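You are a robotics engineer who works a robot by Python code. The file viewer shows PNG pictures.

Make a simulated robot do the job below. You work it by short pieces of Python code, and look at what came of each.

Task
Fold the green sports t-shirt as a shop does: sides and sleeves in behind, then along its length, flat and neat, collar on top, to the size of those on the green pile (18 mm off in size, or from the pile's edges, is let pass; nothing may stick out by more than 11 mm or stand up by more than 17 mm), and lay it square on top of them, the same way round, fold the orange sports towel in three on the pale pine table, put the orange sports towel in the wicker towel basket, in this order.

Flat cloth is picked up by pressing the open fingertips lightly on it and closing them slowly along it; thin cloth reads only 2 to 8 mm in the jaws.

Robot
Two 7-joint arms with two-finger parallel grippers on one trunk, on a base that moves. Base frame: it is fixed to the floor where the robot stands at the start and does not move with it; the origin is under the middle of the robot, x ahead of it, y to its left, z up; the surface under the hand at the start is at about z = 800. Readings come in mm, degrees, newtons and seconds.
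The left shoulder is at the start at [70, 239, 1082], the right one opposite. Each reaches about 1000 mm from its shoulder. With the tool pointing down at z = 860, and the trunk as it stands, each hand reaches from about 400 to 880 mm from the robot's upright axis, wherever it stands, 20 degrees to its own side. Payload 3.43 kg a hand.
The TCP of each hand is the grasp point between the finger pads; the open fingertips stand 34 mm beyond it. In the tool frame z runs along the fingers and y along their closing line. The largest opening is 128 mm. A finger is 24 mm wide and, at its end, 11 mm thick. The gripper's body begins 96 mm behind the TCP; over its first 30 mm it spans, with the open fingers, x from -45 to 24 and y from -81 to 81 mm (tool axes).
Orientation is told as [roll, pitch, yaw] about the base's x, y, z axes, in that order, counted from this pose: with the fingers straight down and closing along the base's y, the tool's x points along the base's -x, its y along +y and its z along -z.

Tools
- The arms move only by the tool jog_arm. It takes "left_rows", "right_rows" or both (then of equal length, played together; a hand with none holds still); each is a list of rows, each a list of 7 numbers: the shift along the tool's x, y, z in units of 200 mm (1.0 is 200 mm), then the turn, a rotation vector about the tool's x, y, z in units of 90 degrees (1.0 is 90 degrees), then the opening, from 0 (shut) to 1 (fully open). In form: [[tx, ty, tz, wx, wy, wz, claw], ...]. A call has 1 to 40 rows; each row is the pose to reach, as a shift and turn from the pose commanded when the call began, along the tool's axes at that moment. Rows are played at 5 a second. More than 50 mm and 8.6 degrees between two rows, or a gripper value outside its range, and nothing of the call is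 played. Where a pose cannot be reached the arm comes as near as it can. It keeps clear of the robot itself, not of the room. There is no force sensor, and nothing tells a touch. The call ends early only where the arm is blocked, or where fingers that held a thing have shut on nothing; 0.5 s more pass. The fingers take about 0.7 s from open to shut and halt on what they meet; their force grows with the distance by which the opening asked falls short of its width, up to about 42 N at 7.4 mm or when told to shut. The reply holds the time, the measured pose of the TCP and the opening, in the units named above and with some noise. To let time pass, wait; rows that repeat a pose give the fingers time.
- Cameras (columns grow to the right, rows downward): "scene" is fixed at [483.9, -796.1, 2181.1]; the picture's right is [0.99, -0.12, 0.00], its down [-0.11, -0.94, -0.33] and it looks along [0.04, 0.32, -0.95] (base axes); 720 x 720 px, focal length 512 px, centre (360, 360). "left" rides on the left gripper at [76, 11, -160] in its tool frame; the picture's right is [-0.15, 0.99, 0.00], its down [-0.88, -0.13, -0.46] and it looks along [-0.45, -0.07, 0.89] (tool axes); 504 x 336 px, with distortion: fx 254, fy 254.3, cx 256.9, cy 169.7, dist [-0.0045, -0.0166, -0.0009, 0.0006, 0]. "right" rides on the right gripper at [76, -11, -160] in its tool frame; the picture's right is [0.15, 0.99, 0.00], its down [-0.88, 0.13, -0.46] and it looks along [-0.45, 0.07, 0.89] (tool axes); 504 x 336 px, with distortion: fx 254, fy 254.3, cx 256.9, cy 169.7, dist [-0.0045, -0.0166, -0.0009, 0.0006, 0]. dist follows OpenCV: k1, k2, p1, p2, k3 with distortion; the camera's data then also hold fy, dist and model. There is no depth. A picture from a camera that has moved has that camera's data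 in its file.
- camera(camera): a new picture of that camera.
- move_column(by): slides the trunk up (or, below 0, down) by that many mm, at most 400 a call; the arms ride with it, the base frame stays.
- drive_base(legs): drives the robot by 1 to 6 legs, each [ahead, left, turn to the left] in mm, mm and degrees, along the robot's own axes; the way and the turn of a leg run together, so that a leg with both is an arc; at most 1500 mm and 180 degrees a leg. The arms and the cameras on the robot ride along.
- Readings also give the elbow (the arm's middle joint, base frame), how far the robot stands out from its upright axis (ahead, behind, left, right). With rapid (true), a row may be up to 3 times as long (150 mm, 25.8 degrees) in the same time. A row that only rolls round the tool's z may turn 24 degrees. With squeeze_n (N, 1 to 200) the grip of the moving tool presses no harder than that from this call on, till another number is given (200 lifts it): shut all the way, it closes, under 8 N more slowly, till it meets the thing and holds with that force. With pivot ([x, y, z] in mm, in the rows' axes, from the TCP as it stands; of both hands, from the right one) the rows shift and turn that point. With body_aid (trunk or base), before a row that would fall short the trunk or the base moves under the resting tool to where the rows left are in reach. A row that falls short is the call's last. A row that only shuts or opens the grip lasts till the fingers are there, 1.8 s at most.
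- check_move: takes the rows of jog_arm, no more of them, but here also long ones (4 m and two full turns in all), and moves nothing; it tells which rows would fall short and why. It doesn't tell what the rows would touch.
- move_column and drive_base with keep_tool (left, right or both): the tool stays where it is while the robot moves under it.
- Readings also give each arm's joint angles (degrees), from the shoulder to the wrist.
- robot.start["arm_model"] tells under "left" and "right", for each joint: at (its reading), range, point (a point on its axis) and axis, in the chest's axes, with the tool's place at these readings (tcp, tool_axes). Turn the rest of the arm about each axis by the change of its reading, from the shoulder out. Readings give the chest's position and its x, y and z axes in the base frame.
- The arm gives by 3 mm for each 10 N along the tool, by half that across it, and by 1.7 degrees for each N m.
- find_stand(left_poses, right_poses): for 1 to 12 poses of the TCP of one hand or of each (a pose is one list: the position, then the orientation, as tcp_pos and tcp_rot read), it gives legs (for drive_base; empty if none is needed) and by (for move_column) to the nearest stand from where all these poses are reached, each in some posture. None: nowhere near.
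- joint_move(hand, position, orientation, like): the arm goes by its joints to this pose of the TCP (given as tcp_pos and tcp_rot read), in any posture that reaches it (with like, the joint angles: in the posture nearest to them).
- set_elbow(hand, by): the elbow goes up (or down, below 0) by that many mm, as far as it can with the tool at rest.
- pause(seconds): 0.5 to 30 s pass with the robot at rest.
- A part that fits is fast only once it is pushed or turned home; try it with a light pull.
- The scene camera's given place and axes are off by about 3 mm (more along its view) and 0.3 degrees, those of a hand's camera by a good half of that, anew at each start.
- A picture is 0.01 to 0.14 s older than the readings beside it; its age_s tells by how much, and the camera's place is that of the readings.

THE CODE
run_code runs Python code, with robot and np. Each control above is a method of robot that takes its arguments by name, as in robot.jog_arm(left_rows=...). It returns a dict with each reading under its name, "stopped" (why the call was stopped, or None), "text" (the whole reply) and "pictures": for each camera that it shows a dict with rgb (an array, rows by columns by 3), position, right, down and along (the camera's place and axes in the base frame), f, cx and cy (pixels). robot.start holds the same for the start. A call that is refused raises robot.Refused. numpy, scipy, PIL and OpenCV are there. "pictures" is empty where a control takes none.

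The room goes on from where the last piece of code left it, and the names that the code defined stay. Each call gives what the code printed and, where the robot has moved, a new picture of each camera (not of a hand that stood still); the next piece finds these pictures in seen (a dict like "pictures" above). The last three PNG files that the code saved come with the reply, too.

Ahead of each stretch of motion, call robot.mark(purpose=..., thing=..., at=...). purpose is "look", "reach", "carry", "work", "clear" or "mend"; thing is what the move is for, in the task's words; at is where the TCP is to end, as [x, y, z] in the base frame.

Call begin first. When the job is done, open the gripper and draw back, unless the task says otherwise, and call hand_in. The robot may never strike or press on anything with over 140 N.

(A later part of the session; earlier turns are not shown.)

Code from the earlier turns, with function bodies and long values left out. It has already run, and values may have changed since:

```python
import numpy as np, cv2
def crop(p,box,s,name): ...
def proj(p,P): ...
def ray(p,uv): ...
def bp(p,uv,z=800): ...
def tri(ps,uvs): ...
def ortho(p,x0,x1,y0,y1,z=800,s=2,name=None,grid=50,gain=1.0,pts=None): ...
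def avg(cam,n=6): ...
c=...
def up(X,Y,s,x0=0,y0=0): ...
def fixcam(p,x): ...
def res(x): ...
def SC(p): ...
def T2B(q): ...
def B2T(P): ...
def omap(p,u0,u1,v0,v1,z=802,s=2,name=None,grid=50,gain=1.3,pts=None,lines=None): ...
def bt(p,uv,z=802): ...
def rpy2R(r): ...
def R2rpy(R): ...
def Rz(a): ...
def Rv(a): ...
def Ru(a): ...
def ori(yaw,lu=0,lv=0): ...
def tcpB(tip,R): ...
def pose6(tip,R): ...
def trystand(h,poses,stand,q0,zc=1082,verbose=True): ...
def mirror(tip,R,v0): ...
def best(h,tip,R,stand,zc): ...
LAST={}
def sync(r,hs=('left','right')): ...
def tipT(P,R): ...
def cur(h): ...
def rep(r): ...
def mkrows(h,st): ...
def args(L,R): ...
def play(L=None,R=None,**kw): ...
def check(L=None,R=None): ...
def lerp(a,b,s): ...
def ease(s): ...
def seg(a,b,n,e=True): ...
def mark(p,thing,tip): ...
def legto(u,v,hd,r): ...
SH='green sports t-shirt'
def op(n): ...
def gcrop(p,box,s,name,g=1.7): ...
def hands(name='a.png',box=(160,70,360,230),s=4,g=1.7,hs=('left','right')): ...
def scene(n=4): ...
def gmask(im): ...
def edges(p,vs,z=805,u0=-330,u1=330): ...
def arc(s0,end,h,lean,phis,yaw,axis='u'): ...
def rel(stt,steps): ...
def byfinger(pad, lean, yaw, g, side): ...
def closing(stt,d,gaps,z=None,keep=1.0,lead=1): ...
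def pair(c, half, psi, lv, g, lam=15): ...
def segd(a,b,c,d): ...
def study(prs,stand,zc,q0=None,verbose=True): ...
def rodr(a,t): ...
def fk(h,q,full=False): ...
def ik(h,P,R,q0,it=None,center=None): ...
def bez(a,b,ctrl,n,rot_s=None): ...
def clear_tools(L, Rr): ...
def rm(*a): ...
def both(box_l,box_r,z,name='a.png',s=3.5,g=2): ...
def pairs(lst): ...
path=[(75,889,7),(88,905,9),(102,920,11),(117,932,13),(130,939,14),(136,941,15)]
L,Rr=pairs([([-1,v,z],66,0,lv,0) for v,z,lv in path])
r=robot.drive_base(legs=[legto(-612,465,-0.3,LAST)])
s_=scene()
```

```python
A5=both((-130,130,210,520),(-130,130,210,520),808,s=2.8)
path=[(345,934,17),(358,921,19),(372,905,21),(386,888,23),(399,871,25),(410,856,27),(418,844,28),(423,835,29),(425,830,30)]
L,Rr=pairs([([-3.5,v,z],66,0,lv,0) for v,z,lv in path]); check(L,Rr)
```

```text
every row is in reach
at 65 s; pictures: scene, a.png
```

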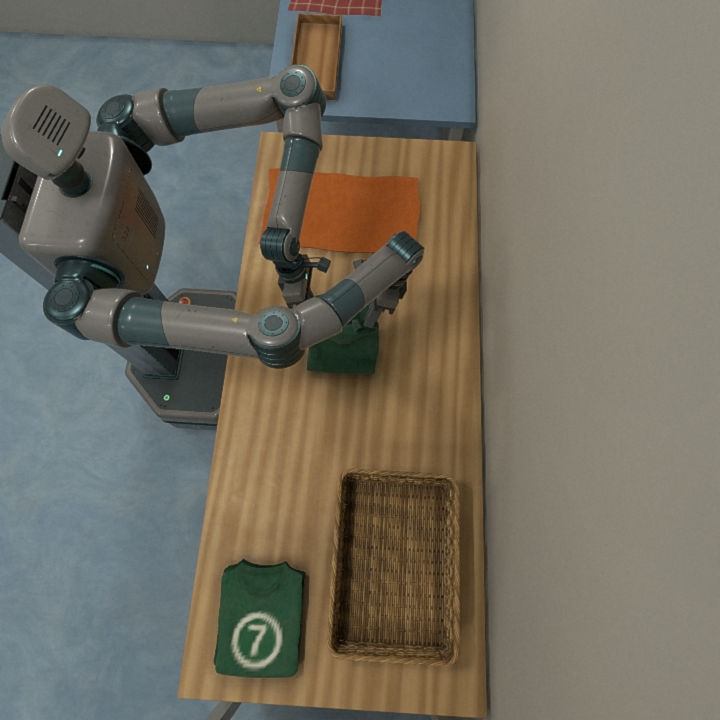

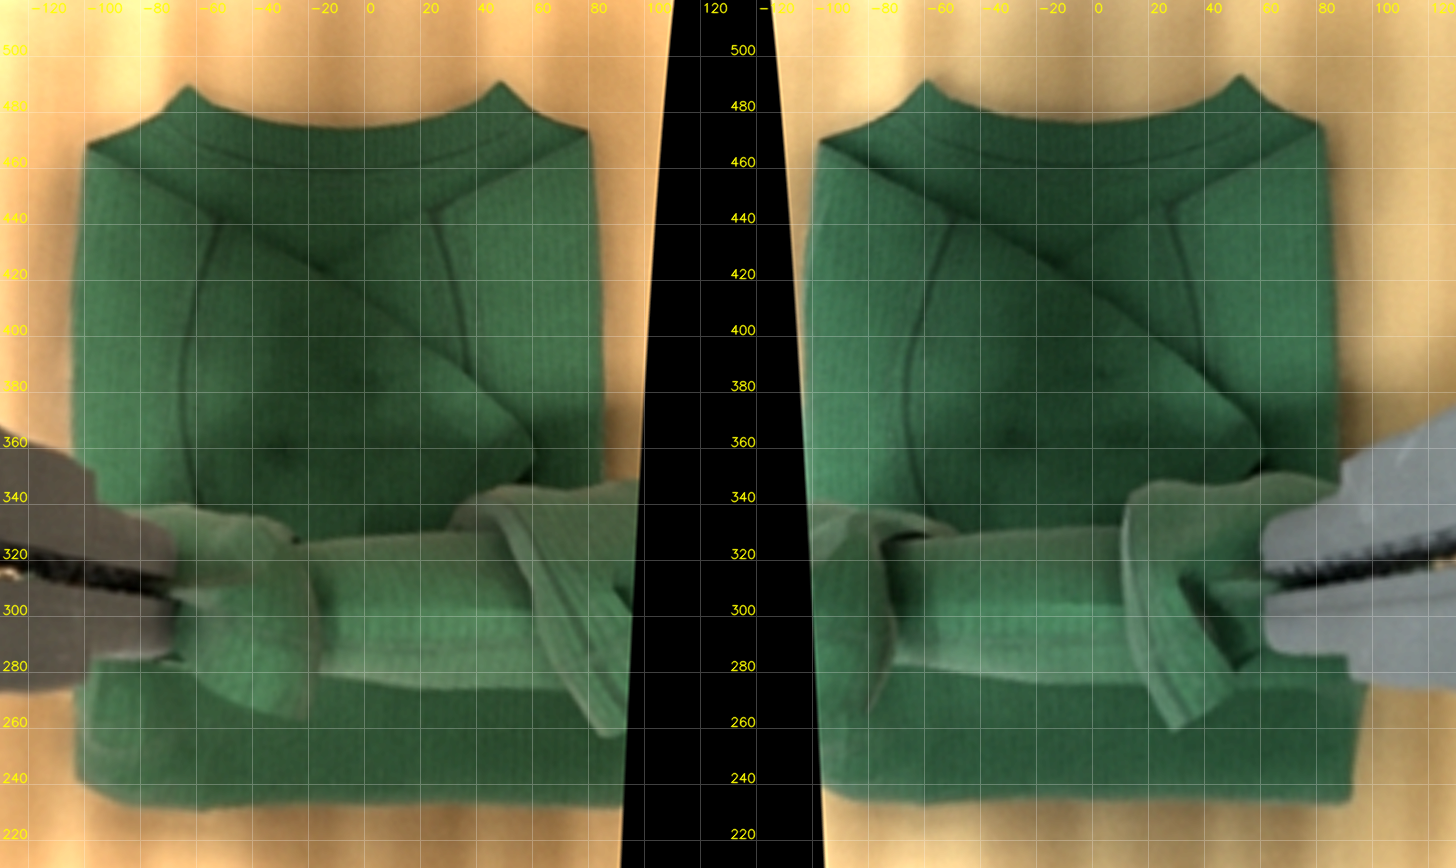

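```python
L,Rr=pairs([([-2.5-3*i/8,v,z],66,0,lv,0) for i,(v,z,lv) in enumerate(path)])
r=play(L,Rr)
A5=both((-130,130,210,520),(-130,130,210,520),815,s=2.8)
s_=scene(); omap(s_,-220,200,160,540,z=815,s=2.4,name='b.png',grid=20,gain=1.5);
```

```text
t 68.3 base [-618.5  462.5] -0.5 chest z 1194.6
  left tip [-71.1 425.2 830.5] cmd [-71.5 425.  830. ] rpy [  30.9   13.1 -172.2] gap 3.2 q [  87.   28. -110.  120. -128.   47.  112.]
  right tip [ 60.9 425.4 829.5] cmd [ 60.5 425.  830. ] rpy [-31.   12.8  -7.5] gap 3.8 q [  84.  -14. -111.   29.  -87.  106. -134.]
at 71 s; pictures: scene, right, left, a.png, b.png
```

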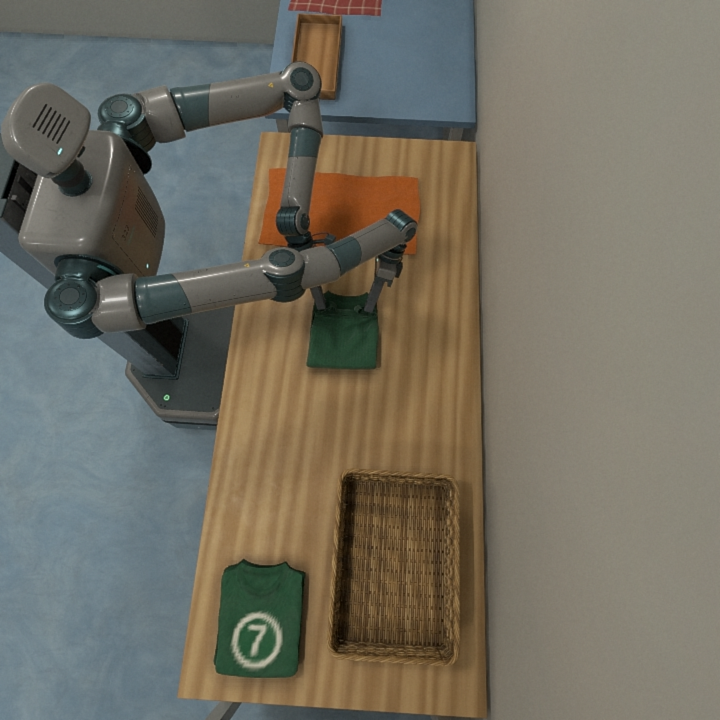

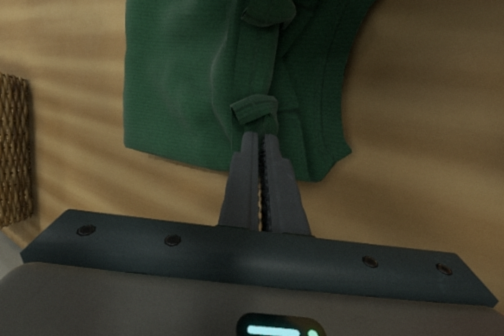

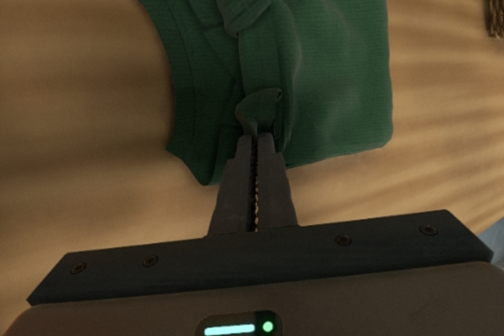

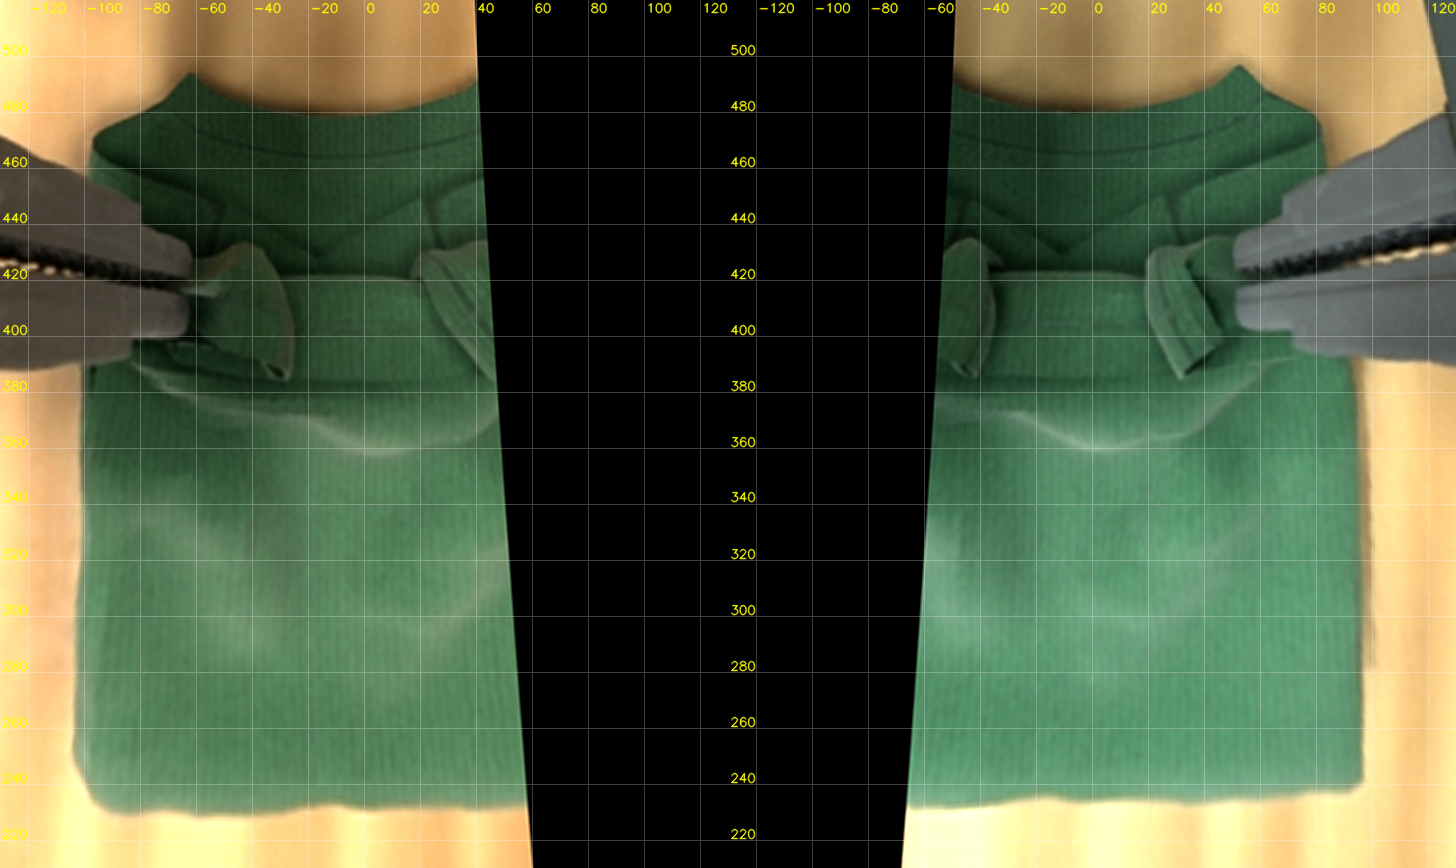

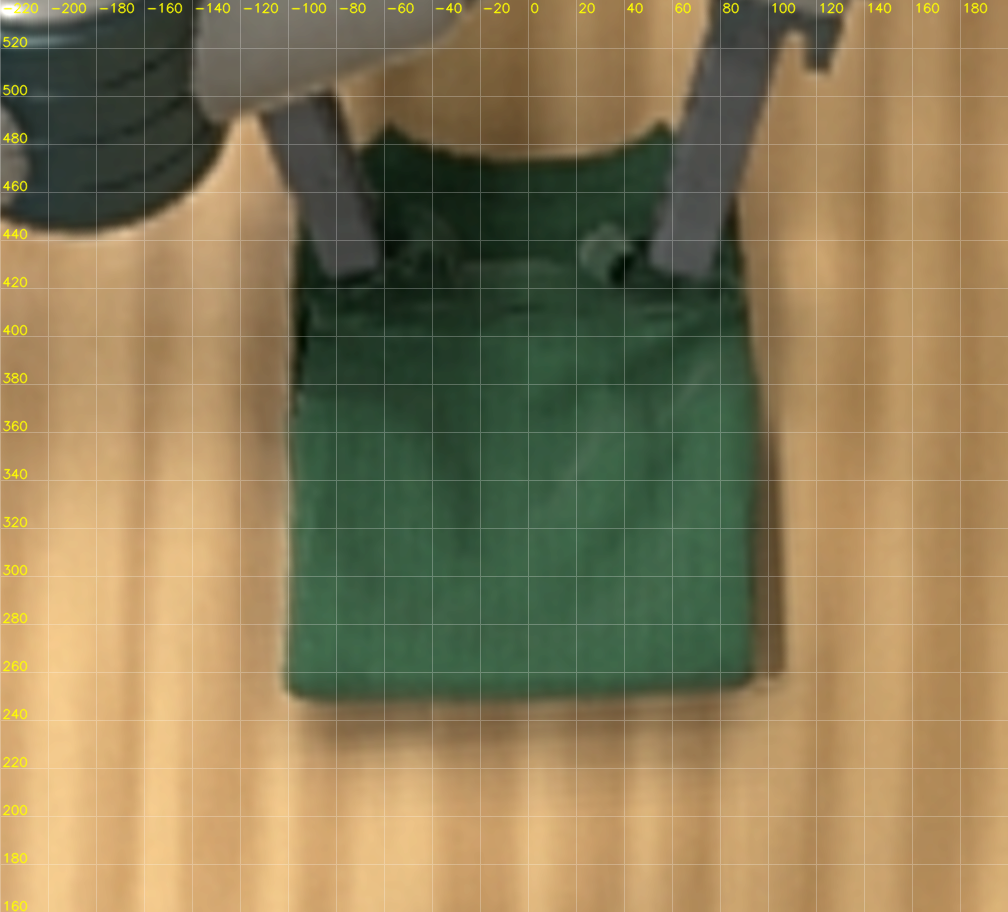

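```python
st_=[(425,832,0),(429,835,14),(435,838,27),(442,841,40)]
L,Rr=pairs([([-5.5,v,z],66,0,30,g) for v,z,g in st_]); check(L,Rr)
mark('clear',SH,L[-1][0]); r=play(L,Rr)
hands(box=(130,0,390,220),s=3,g=2.3)
s_=scene(); omap(s_,-220,200,160,540,z=815,s=2.4,name='b.png',grid=20,gain=1.8);
```

```text
every row is in reach
t 72.7 base [-618.5  462.5] -0.5 chest z 1194.6
  left tip [-70.8 442.3 841.4] cmd [-71.5 442.  841. ] rpy [  31.    13.  -172.2] gap 39.8 q [  88.   30. -110.  122. -126.   47.  110.]
  right tip [ 60.9 442.1 841.1] cmd [ 60.5 442.  841. ] rpy [-31.2  13.   -7.5] gap 40.4 q [  83.  -18. -111.   21.  -88.  108. -138.]
at 73 s; pictures: scene, right, left, a.png, b.png
```

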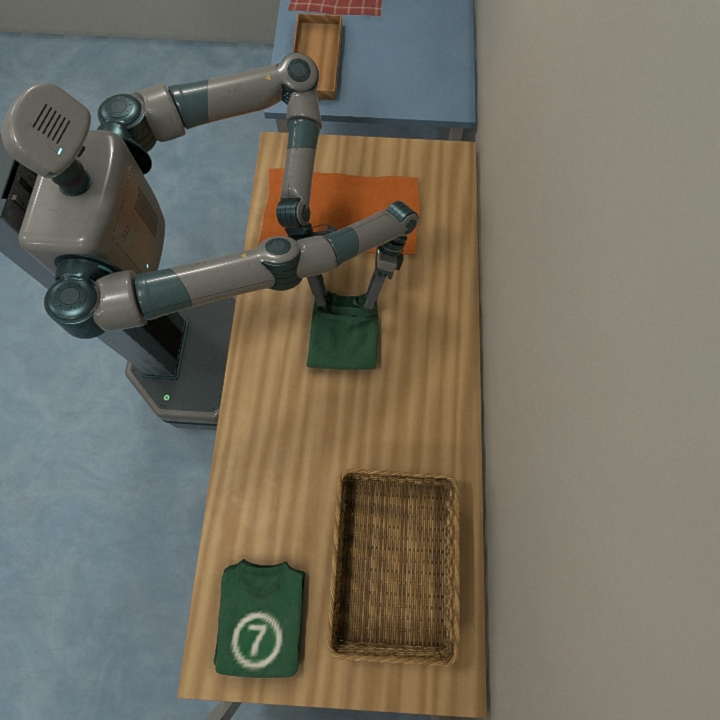

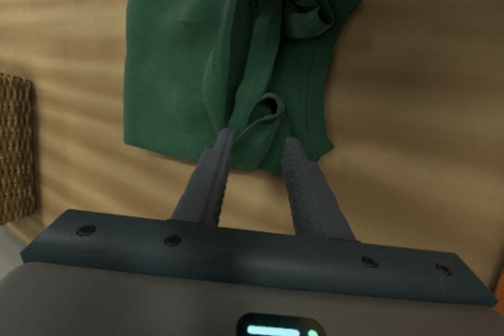

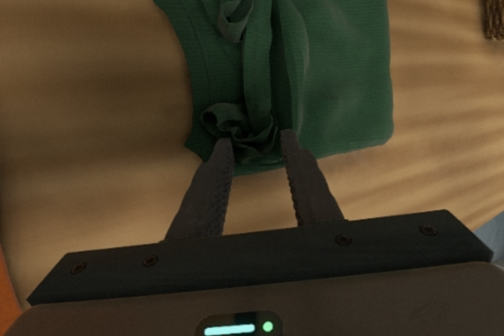

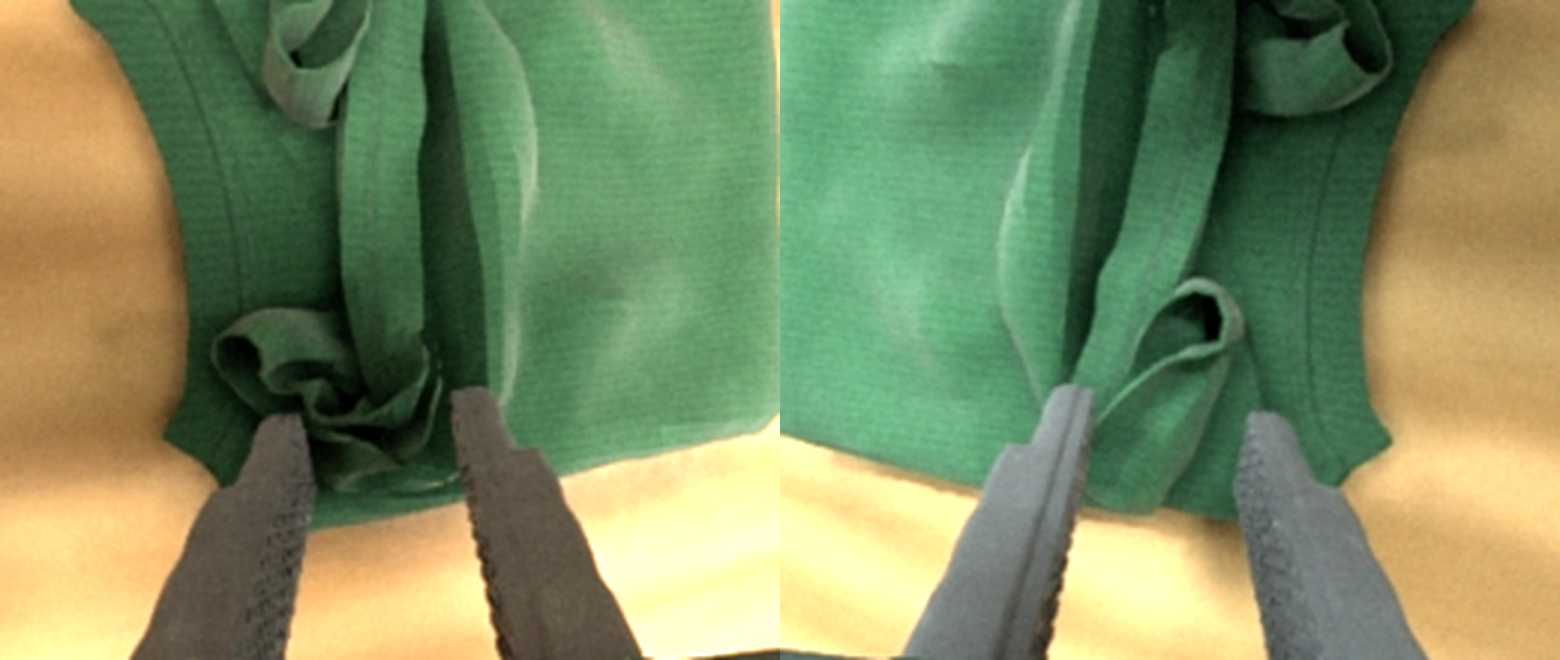

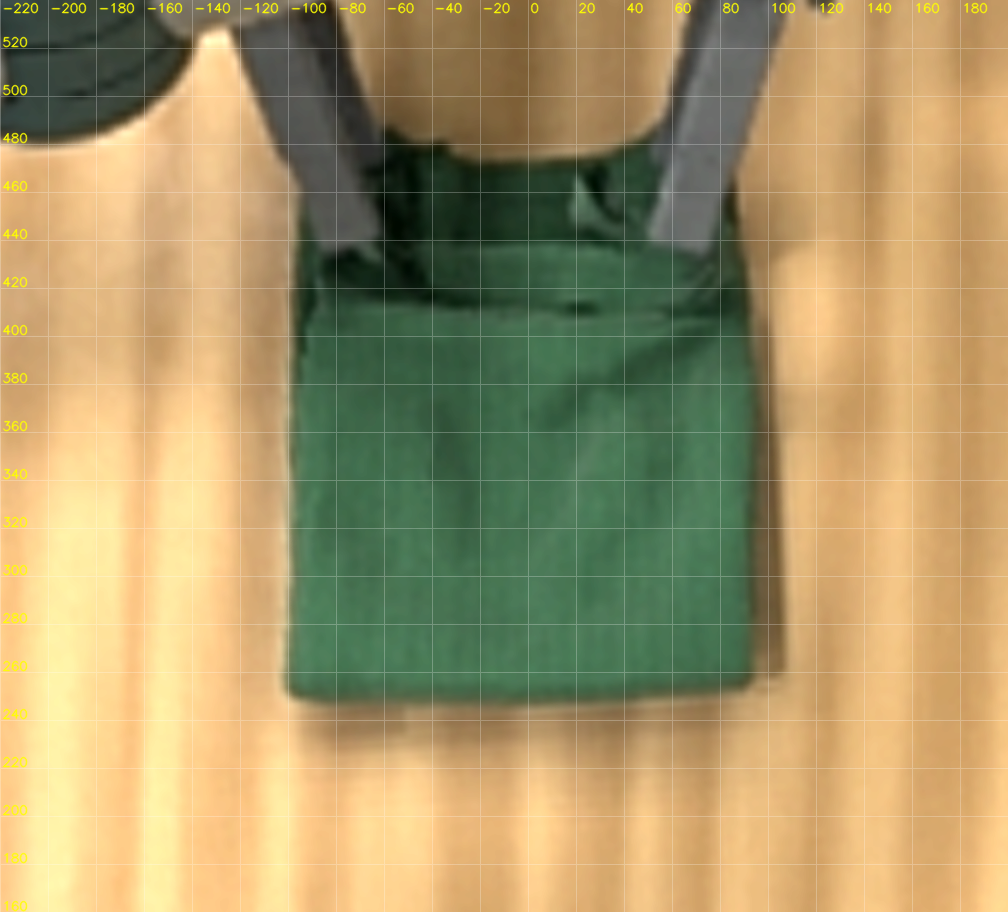

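```python
st_=[(440,851,23,58,62,16),(437,856,16,80,57,17.5),(434,853,9,100,52,19),(432,843,3,112,49,20),(433,833,0,112,48,20),(438,828,0,112,48,20),
     (449,826.5,0,112,48,20),(462,825.5,0,112,48,20),(475,824.5,0,112,48,20),(488,823.5,0,112,48,20),(501,822.5,0,112,48,20),(514,821.5,0,112,48,20),(527,821,0,112,48,20),(538,823,0,112,48,20),(542,836,0,108,50,19.5),(532,854,0,96,55,18),(510,864,0,84,60,16.5),(485,866,0,74,64,15.5),(470,866,0,70,66,15)]
L,Rr=pairs([([-5.5,v,z],hf,0,lv,g,lam) for v,z,lv,g,hf,lam in st_]); print(clear_tools(L,Rr)); check(L,Rr)
```

```text
[37. 38. 39. 40. 38. 38. 38. 38. 38. 38. 38. 38. 38. 38. 38. 37. 36. 37. 38.]
every row is in reach
at 73 s; pictures: scene
```

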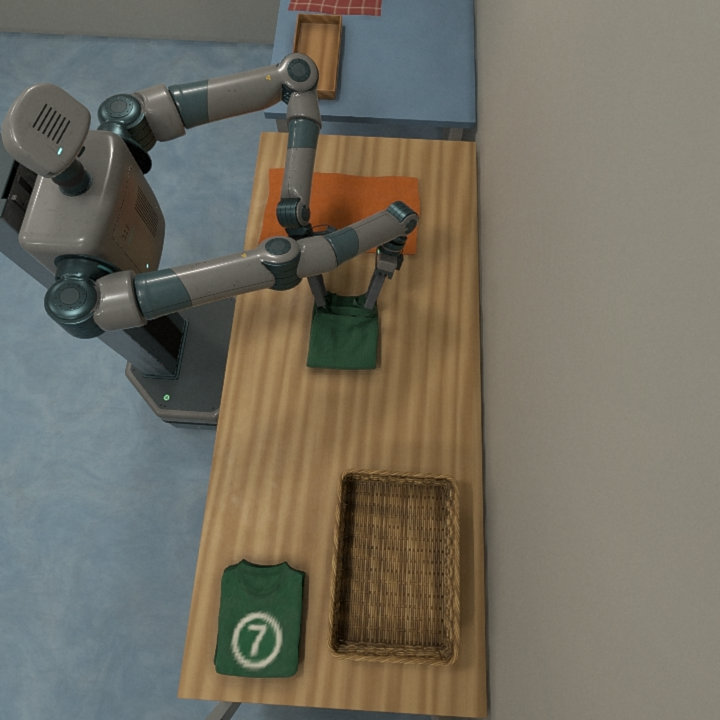

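```python
mark('work',SH,L[12][0]); r=play(L[:10],Rr[:10])
hands(box=(100,0,420,220),s=2.5,g=2.3)
s_=scene(); omap(s_,-220,200,160,540,z=815,s=2.4,name='b.png',grid=20,gain=1.8);
```

```text
t 76.0 base [-618.5  462.5] -0.5 chest z 1194.0
  left tip [-53.6 487.4 823.9] cmd [-53.5 488.  823.5] rpy [  0.2  20.1 179.9] gap 112.1 q [  98.   15. -118.  117. -117.   69.  110.]
  right tip [ 42.6 487.9 823.8] cmd [ 42.5 488.  823.5] rpy [-0.3 20.  -0.1] gap 112.5 q [  83.   -1.  -96.   45.  -77.   94. -134.]
at 77 s; pictures: scene, right, left, a.png, b.png
```

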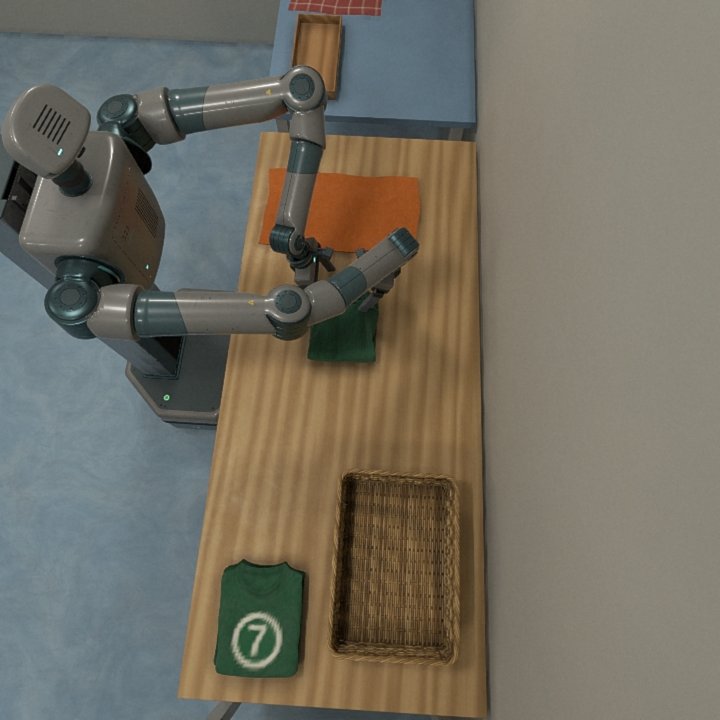

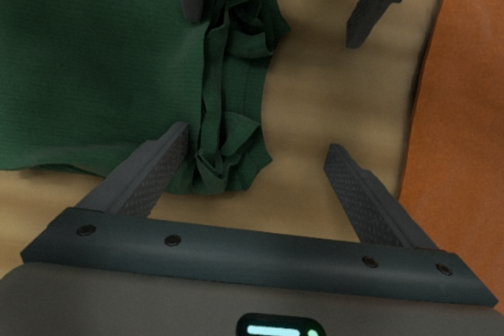

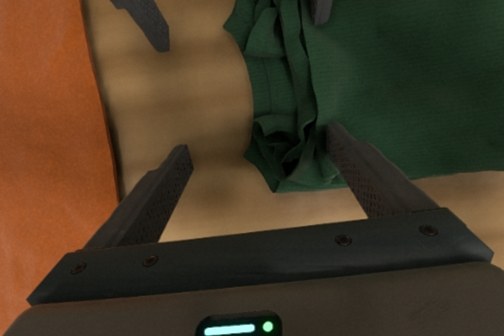

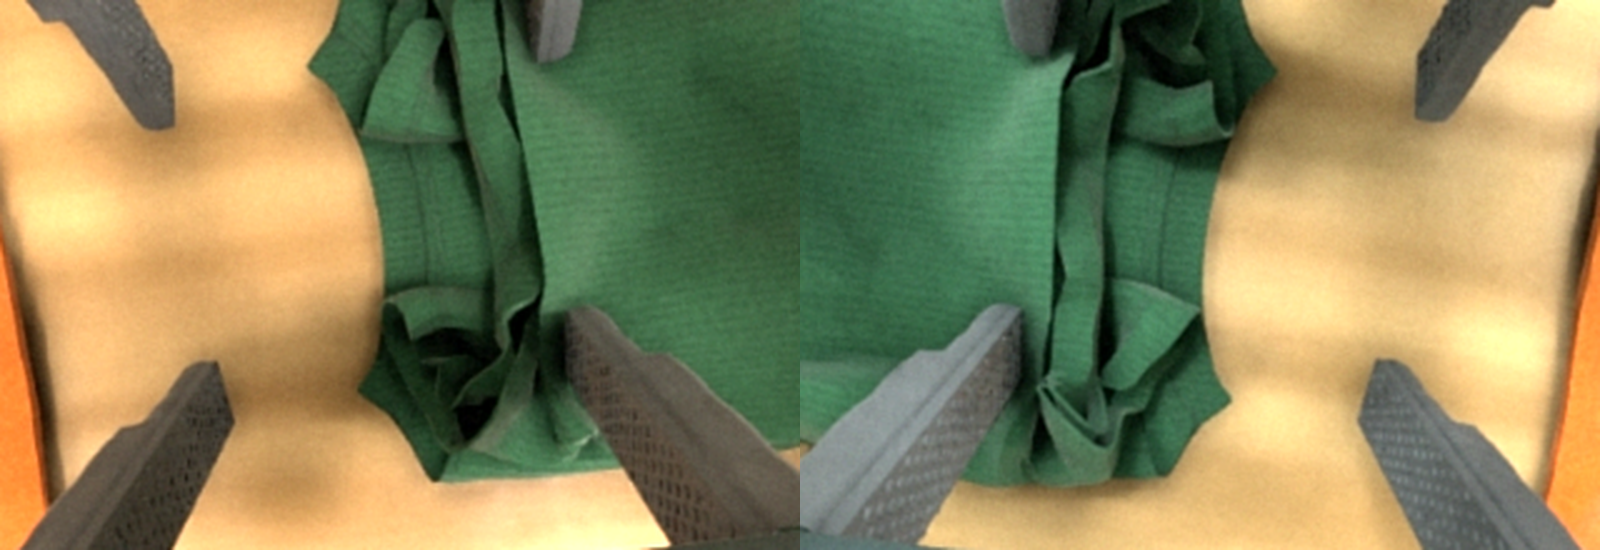

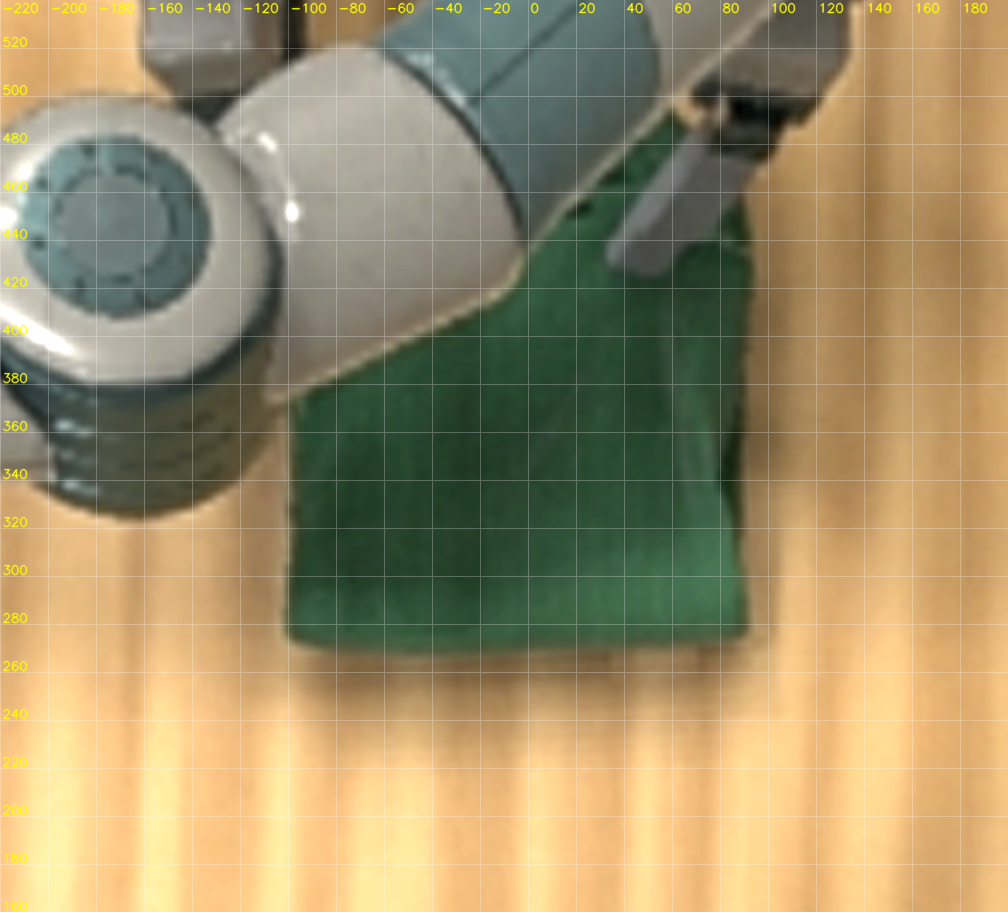

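```python
A6=both((-130,130,230,560),(-130,130,230,560),808,s=2.8)
crop(scene(),(290,280,400,380),10,'b.png')
gcrop(A6['right'],(0,0,320,220),4.5,'c.png',2.2)
```

```text
at 77 s; pictures: a.png, b.png, c.png
```

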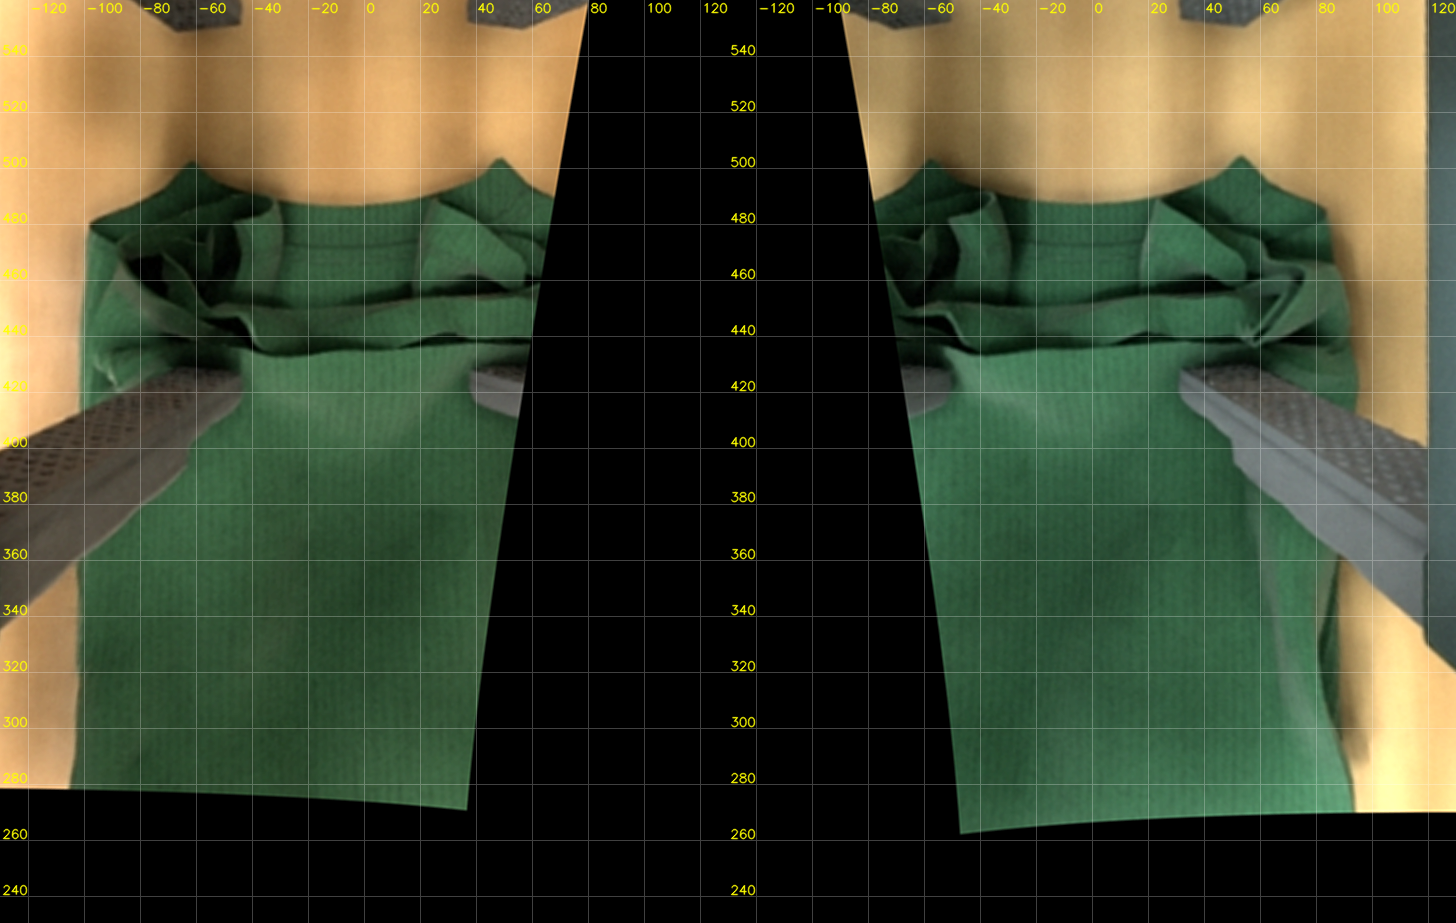

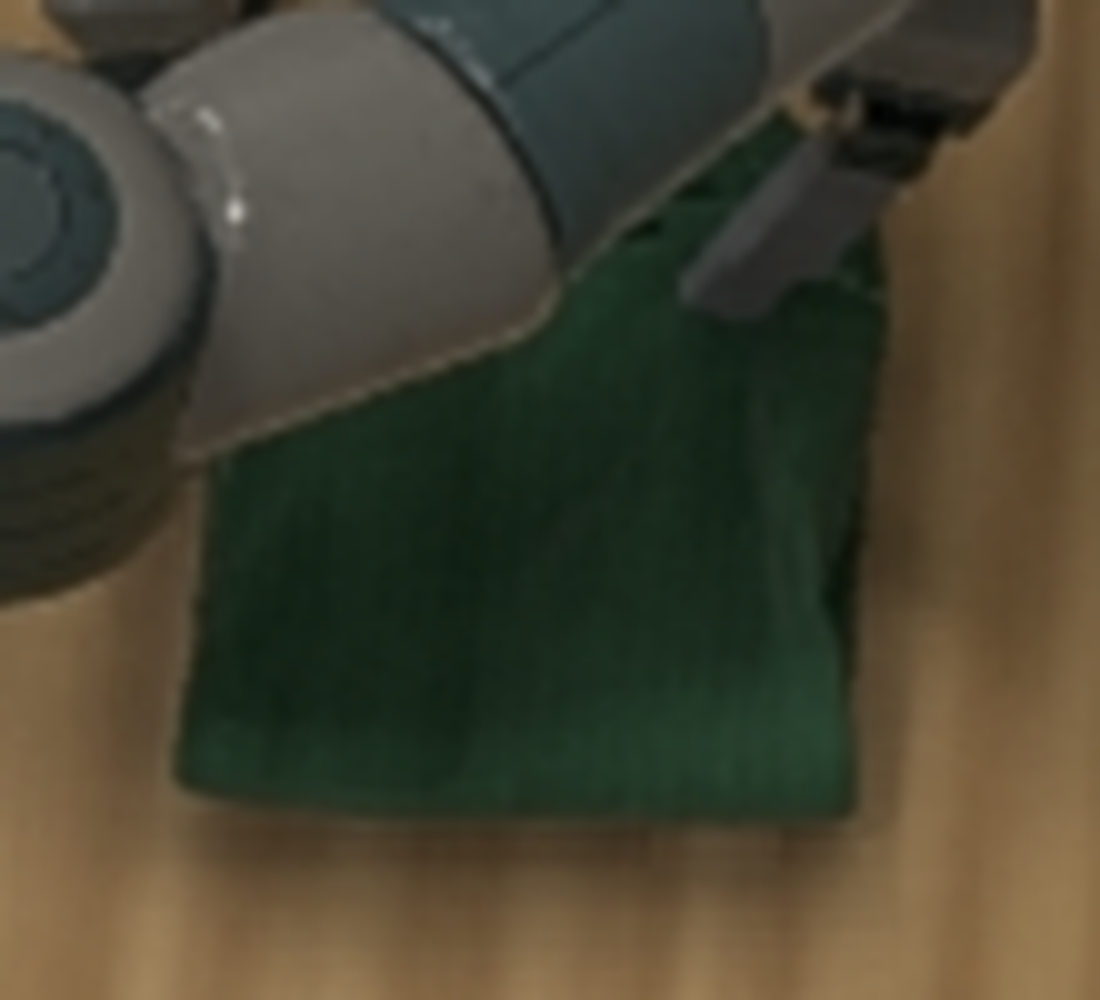

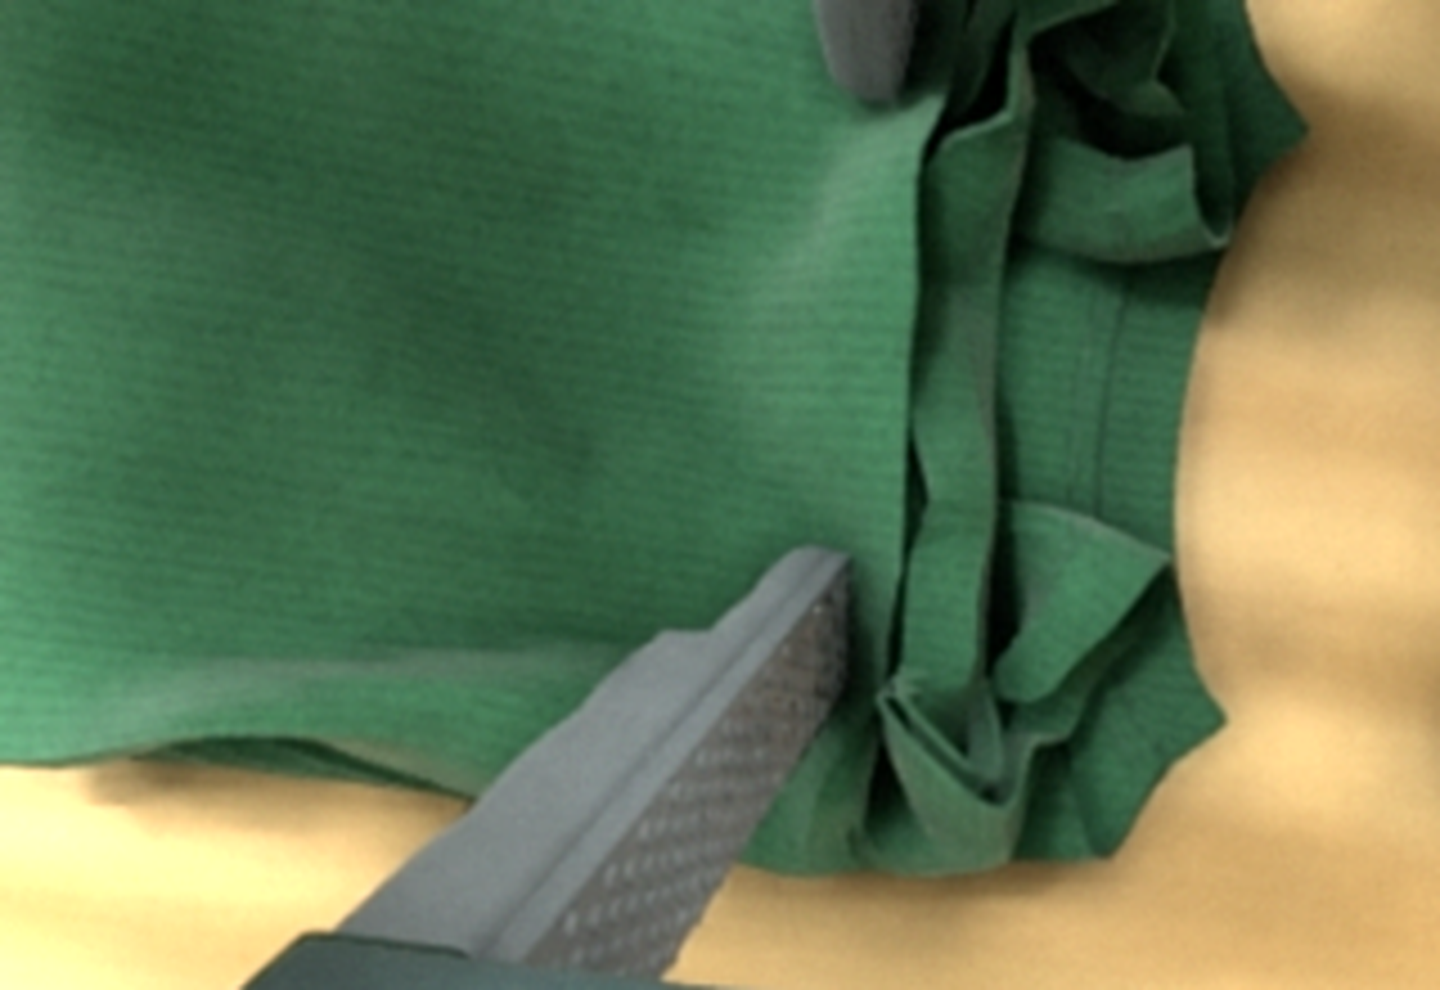

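```python
st_=[(482,823.5),(473,823.5),(463,823.5),(453,824),(446,824.5),(443,826),(443,836),(446,852),(450,866)]
L,Rr=pairs([([-5.5,v,z],48,0,0,112,20) for v,z in st_])
mark('mend',SH,L[-1][0]); r=play(L,Rr)
A6=both((-130,130,230,540),(-130,130,230,540),815,s=2.8)
s_=scene(); omap(s_,-220,200,160,540,z=815,s=2.4,name='b.png',grid=20,gain=1.8);
hands('c.png',box=(100,0,420,220),s=2.5,g=2.3)
```

```text
t 79.5 base [-618.5  462.5] -0.5 chest z 1193.6
  left tip [-53.9 449.7 866.1] cmd [-53.5 450.  866. ] rpy [  0.2  20.1 179.9] gap 112.1 q [ 101.   11. -114.  115. -110.   71.  110.]
  right tip [ 42.7 449.7 866.1] cmd [ 42.5 450.  866. ] rpy [-0.3 19.9 -0. ] gap 112.5 q [  87.    5.  -96.   54.  -74.   96. -131.]
at 80 s; pictures: scene, right, left, a.png, b.png, c.png
```

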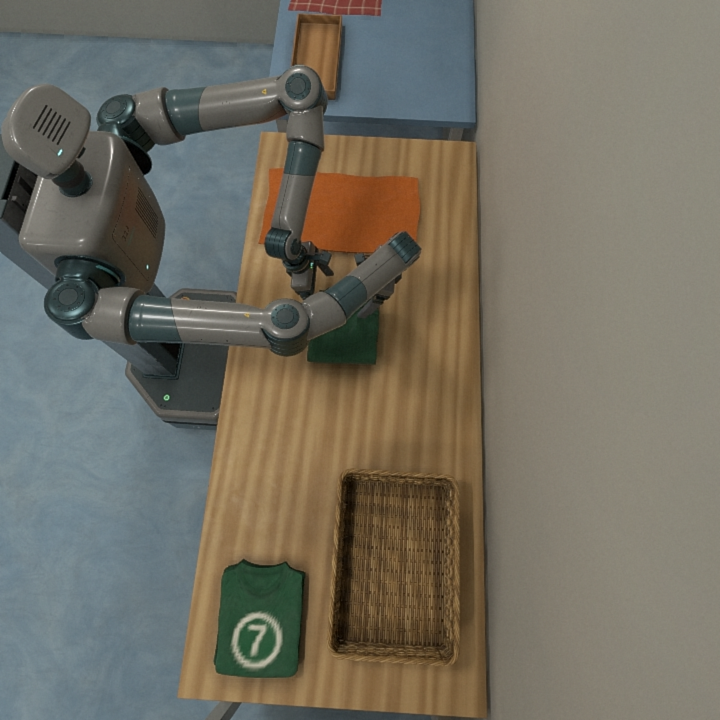

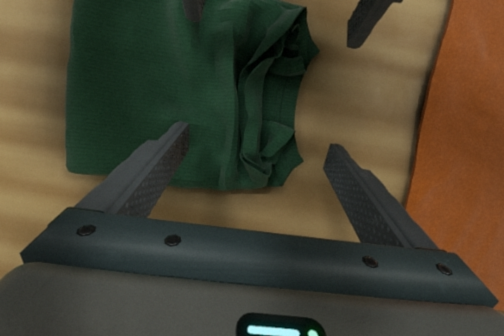

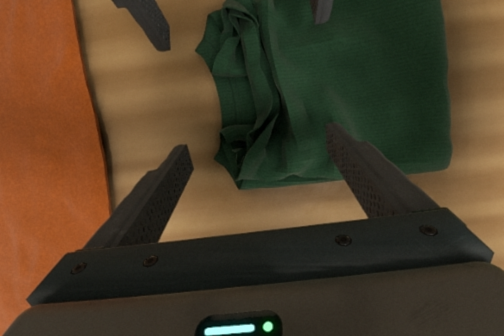

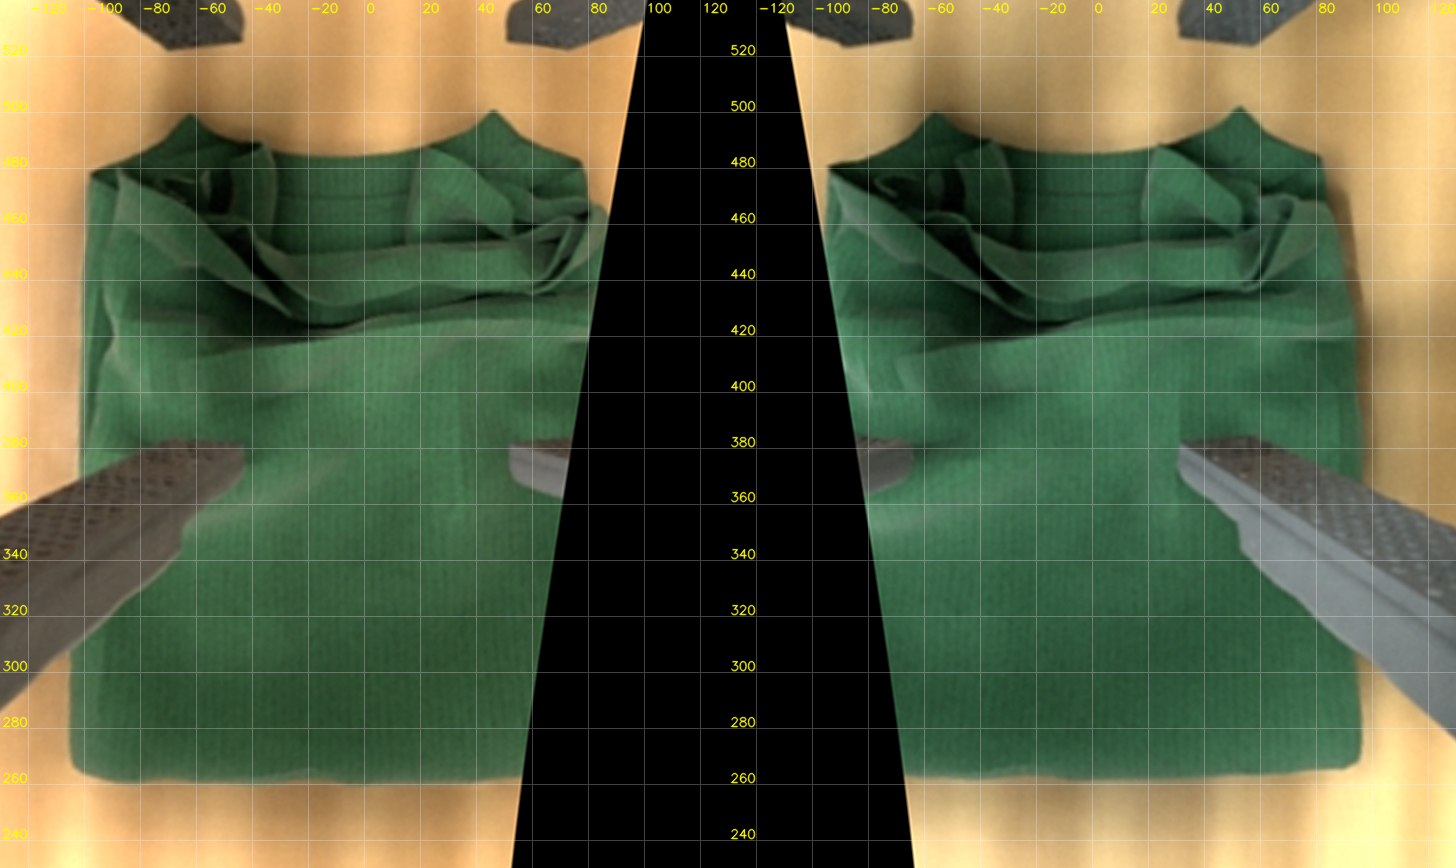

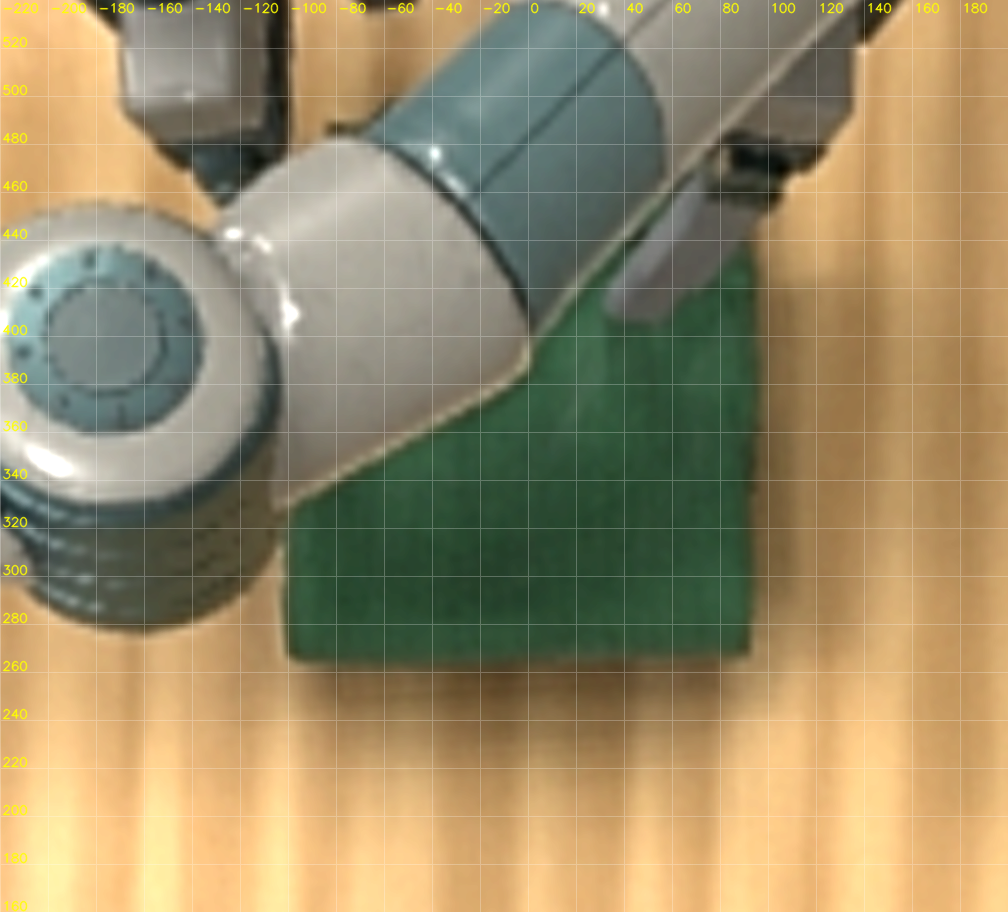

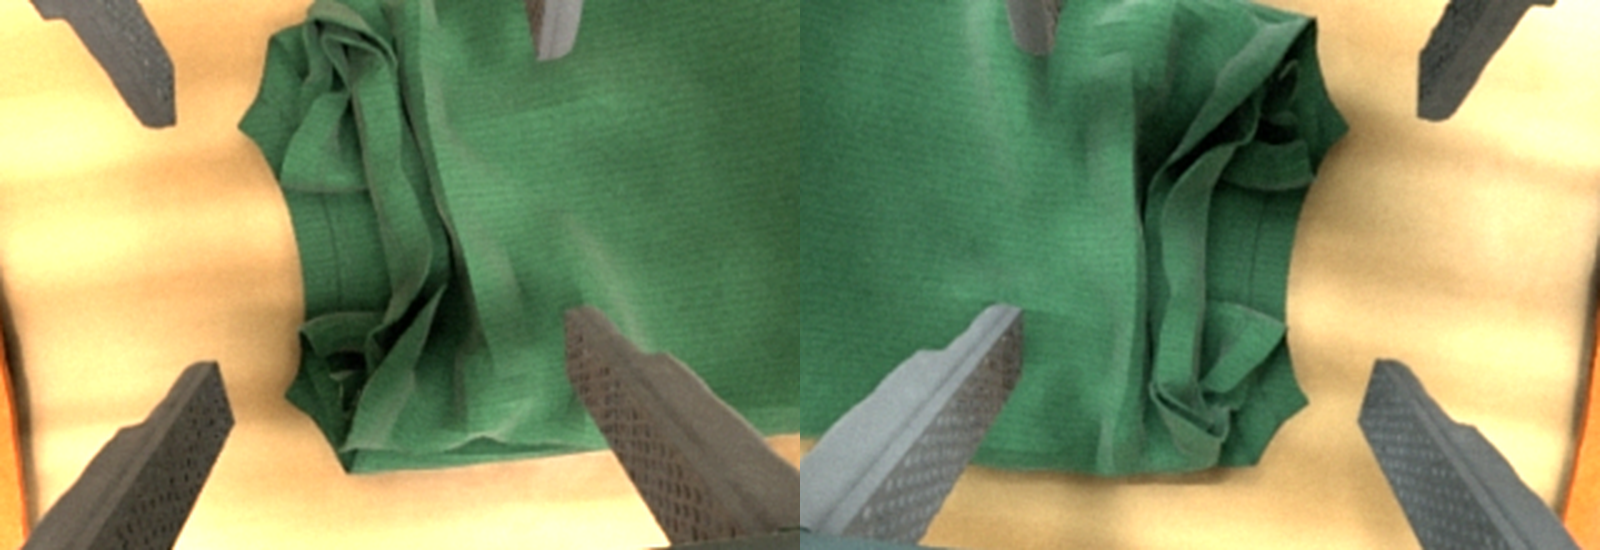

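```python
from scipy import ndimage as ndi
import matplotlib; matplotlib.use('Agg'); import matplotlib.pyplot as plt
def sweep(pa,pb,box,zs,s=1.5,win=5,P1=0.03,P2=0.35):
    def feat(p,z):
        im=omap(p,*box,z=z,s=s,grid=0).astype(np.float32); g=np.log(im[...,1]+6); ok=im.sum(-1)>0
        return g-cv2.GaussianBlur(g,(0,0),3*s),ok,im
    C=[]
    for z in zs:
        a,oa,ia=feat(pa,z); b,ob,ib=feat(pb,z); G=lambda x:cv2.GaussianBlur(x,(0,0),win*s*0.5)
        n=G(a*b)/np.sqrt((G(a*a)+1e-5)*(G(b*b)+1e-5)); c=1-n; c[~(oa&ob)]=0.8; C.append(c)
    C=np.stack(C,-1); Sg=np.zeros_like(C)
    for ax in (0,1):
        for d in (1,-1):
            X=np.moveaxis(C,ax,0)[::d]; Lr=np.empty_like(X); Lr[0]=X[0]
            for i in range(1,len(X)):
                pv=Lr[i-1]; m=pv.min(-1,keepdims=True)
                nb=np.minimum(np.pad(pv,((0,0),(1,0)),constant_values=9e9)[:,:-1],np.pad(pv,((0,0),(0,1)),constant_values=9e9)[:,1:])
                Lr[i]=X[i]+np.minimum(np.minimum(pv,nb+P1*8),m+P2*10)-m
            Sg+=np.moveaxis(Lr[::d],0,ax)
    k=Sg.argmin(-1); return np.asarray(zs)[k],np.take_along_axis(C,k[...,None],-1)[...,0]
def showH(H,c,box,name,lo=800,hi=845):
    fig,ax=plt.subplots(figsize=(11,10)); Hm=np.ma.masked_where(c>0.7,H)
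    im=ax.imshow(Hm,extent=box,cmap='turbo',vmin=lo,vmax=hi); plt.colorbar(im); ax.grid(alpha=.3); fig.tight_layout(); fig.savefig(name,dpi=90); plt.close(fig)
A7={c:avg(c,10) for c in ['left','right']}
box=(-120,110,240,520); H,c=sweep(A7['left'],A7['right'],box,np.arange(796,856,1.0)); showH(H,c,box,'a.png')
gcrop(A7['left'],(180,0,340,200),6,'b.png',2.6); gcrop(A7['right'],(180,0,340,200),6,'c.png',2.4)
```

```text
Traceback (most recent call last):
  File "code45", line 3, in <module>
    import matplotlib; matplotlib.use('Agg'); import matplotlib.pyplot as plt
    ^^^^^^^^^^^^^^^^^
ModuleNotFoundError: No module named 'matplotlib'
at 80 s; pictures: none, as the robot has not moved
```

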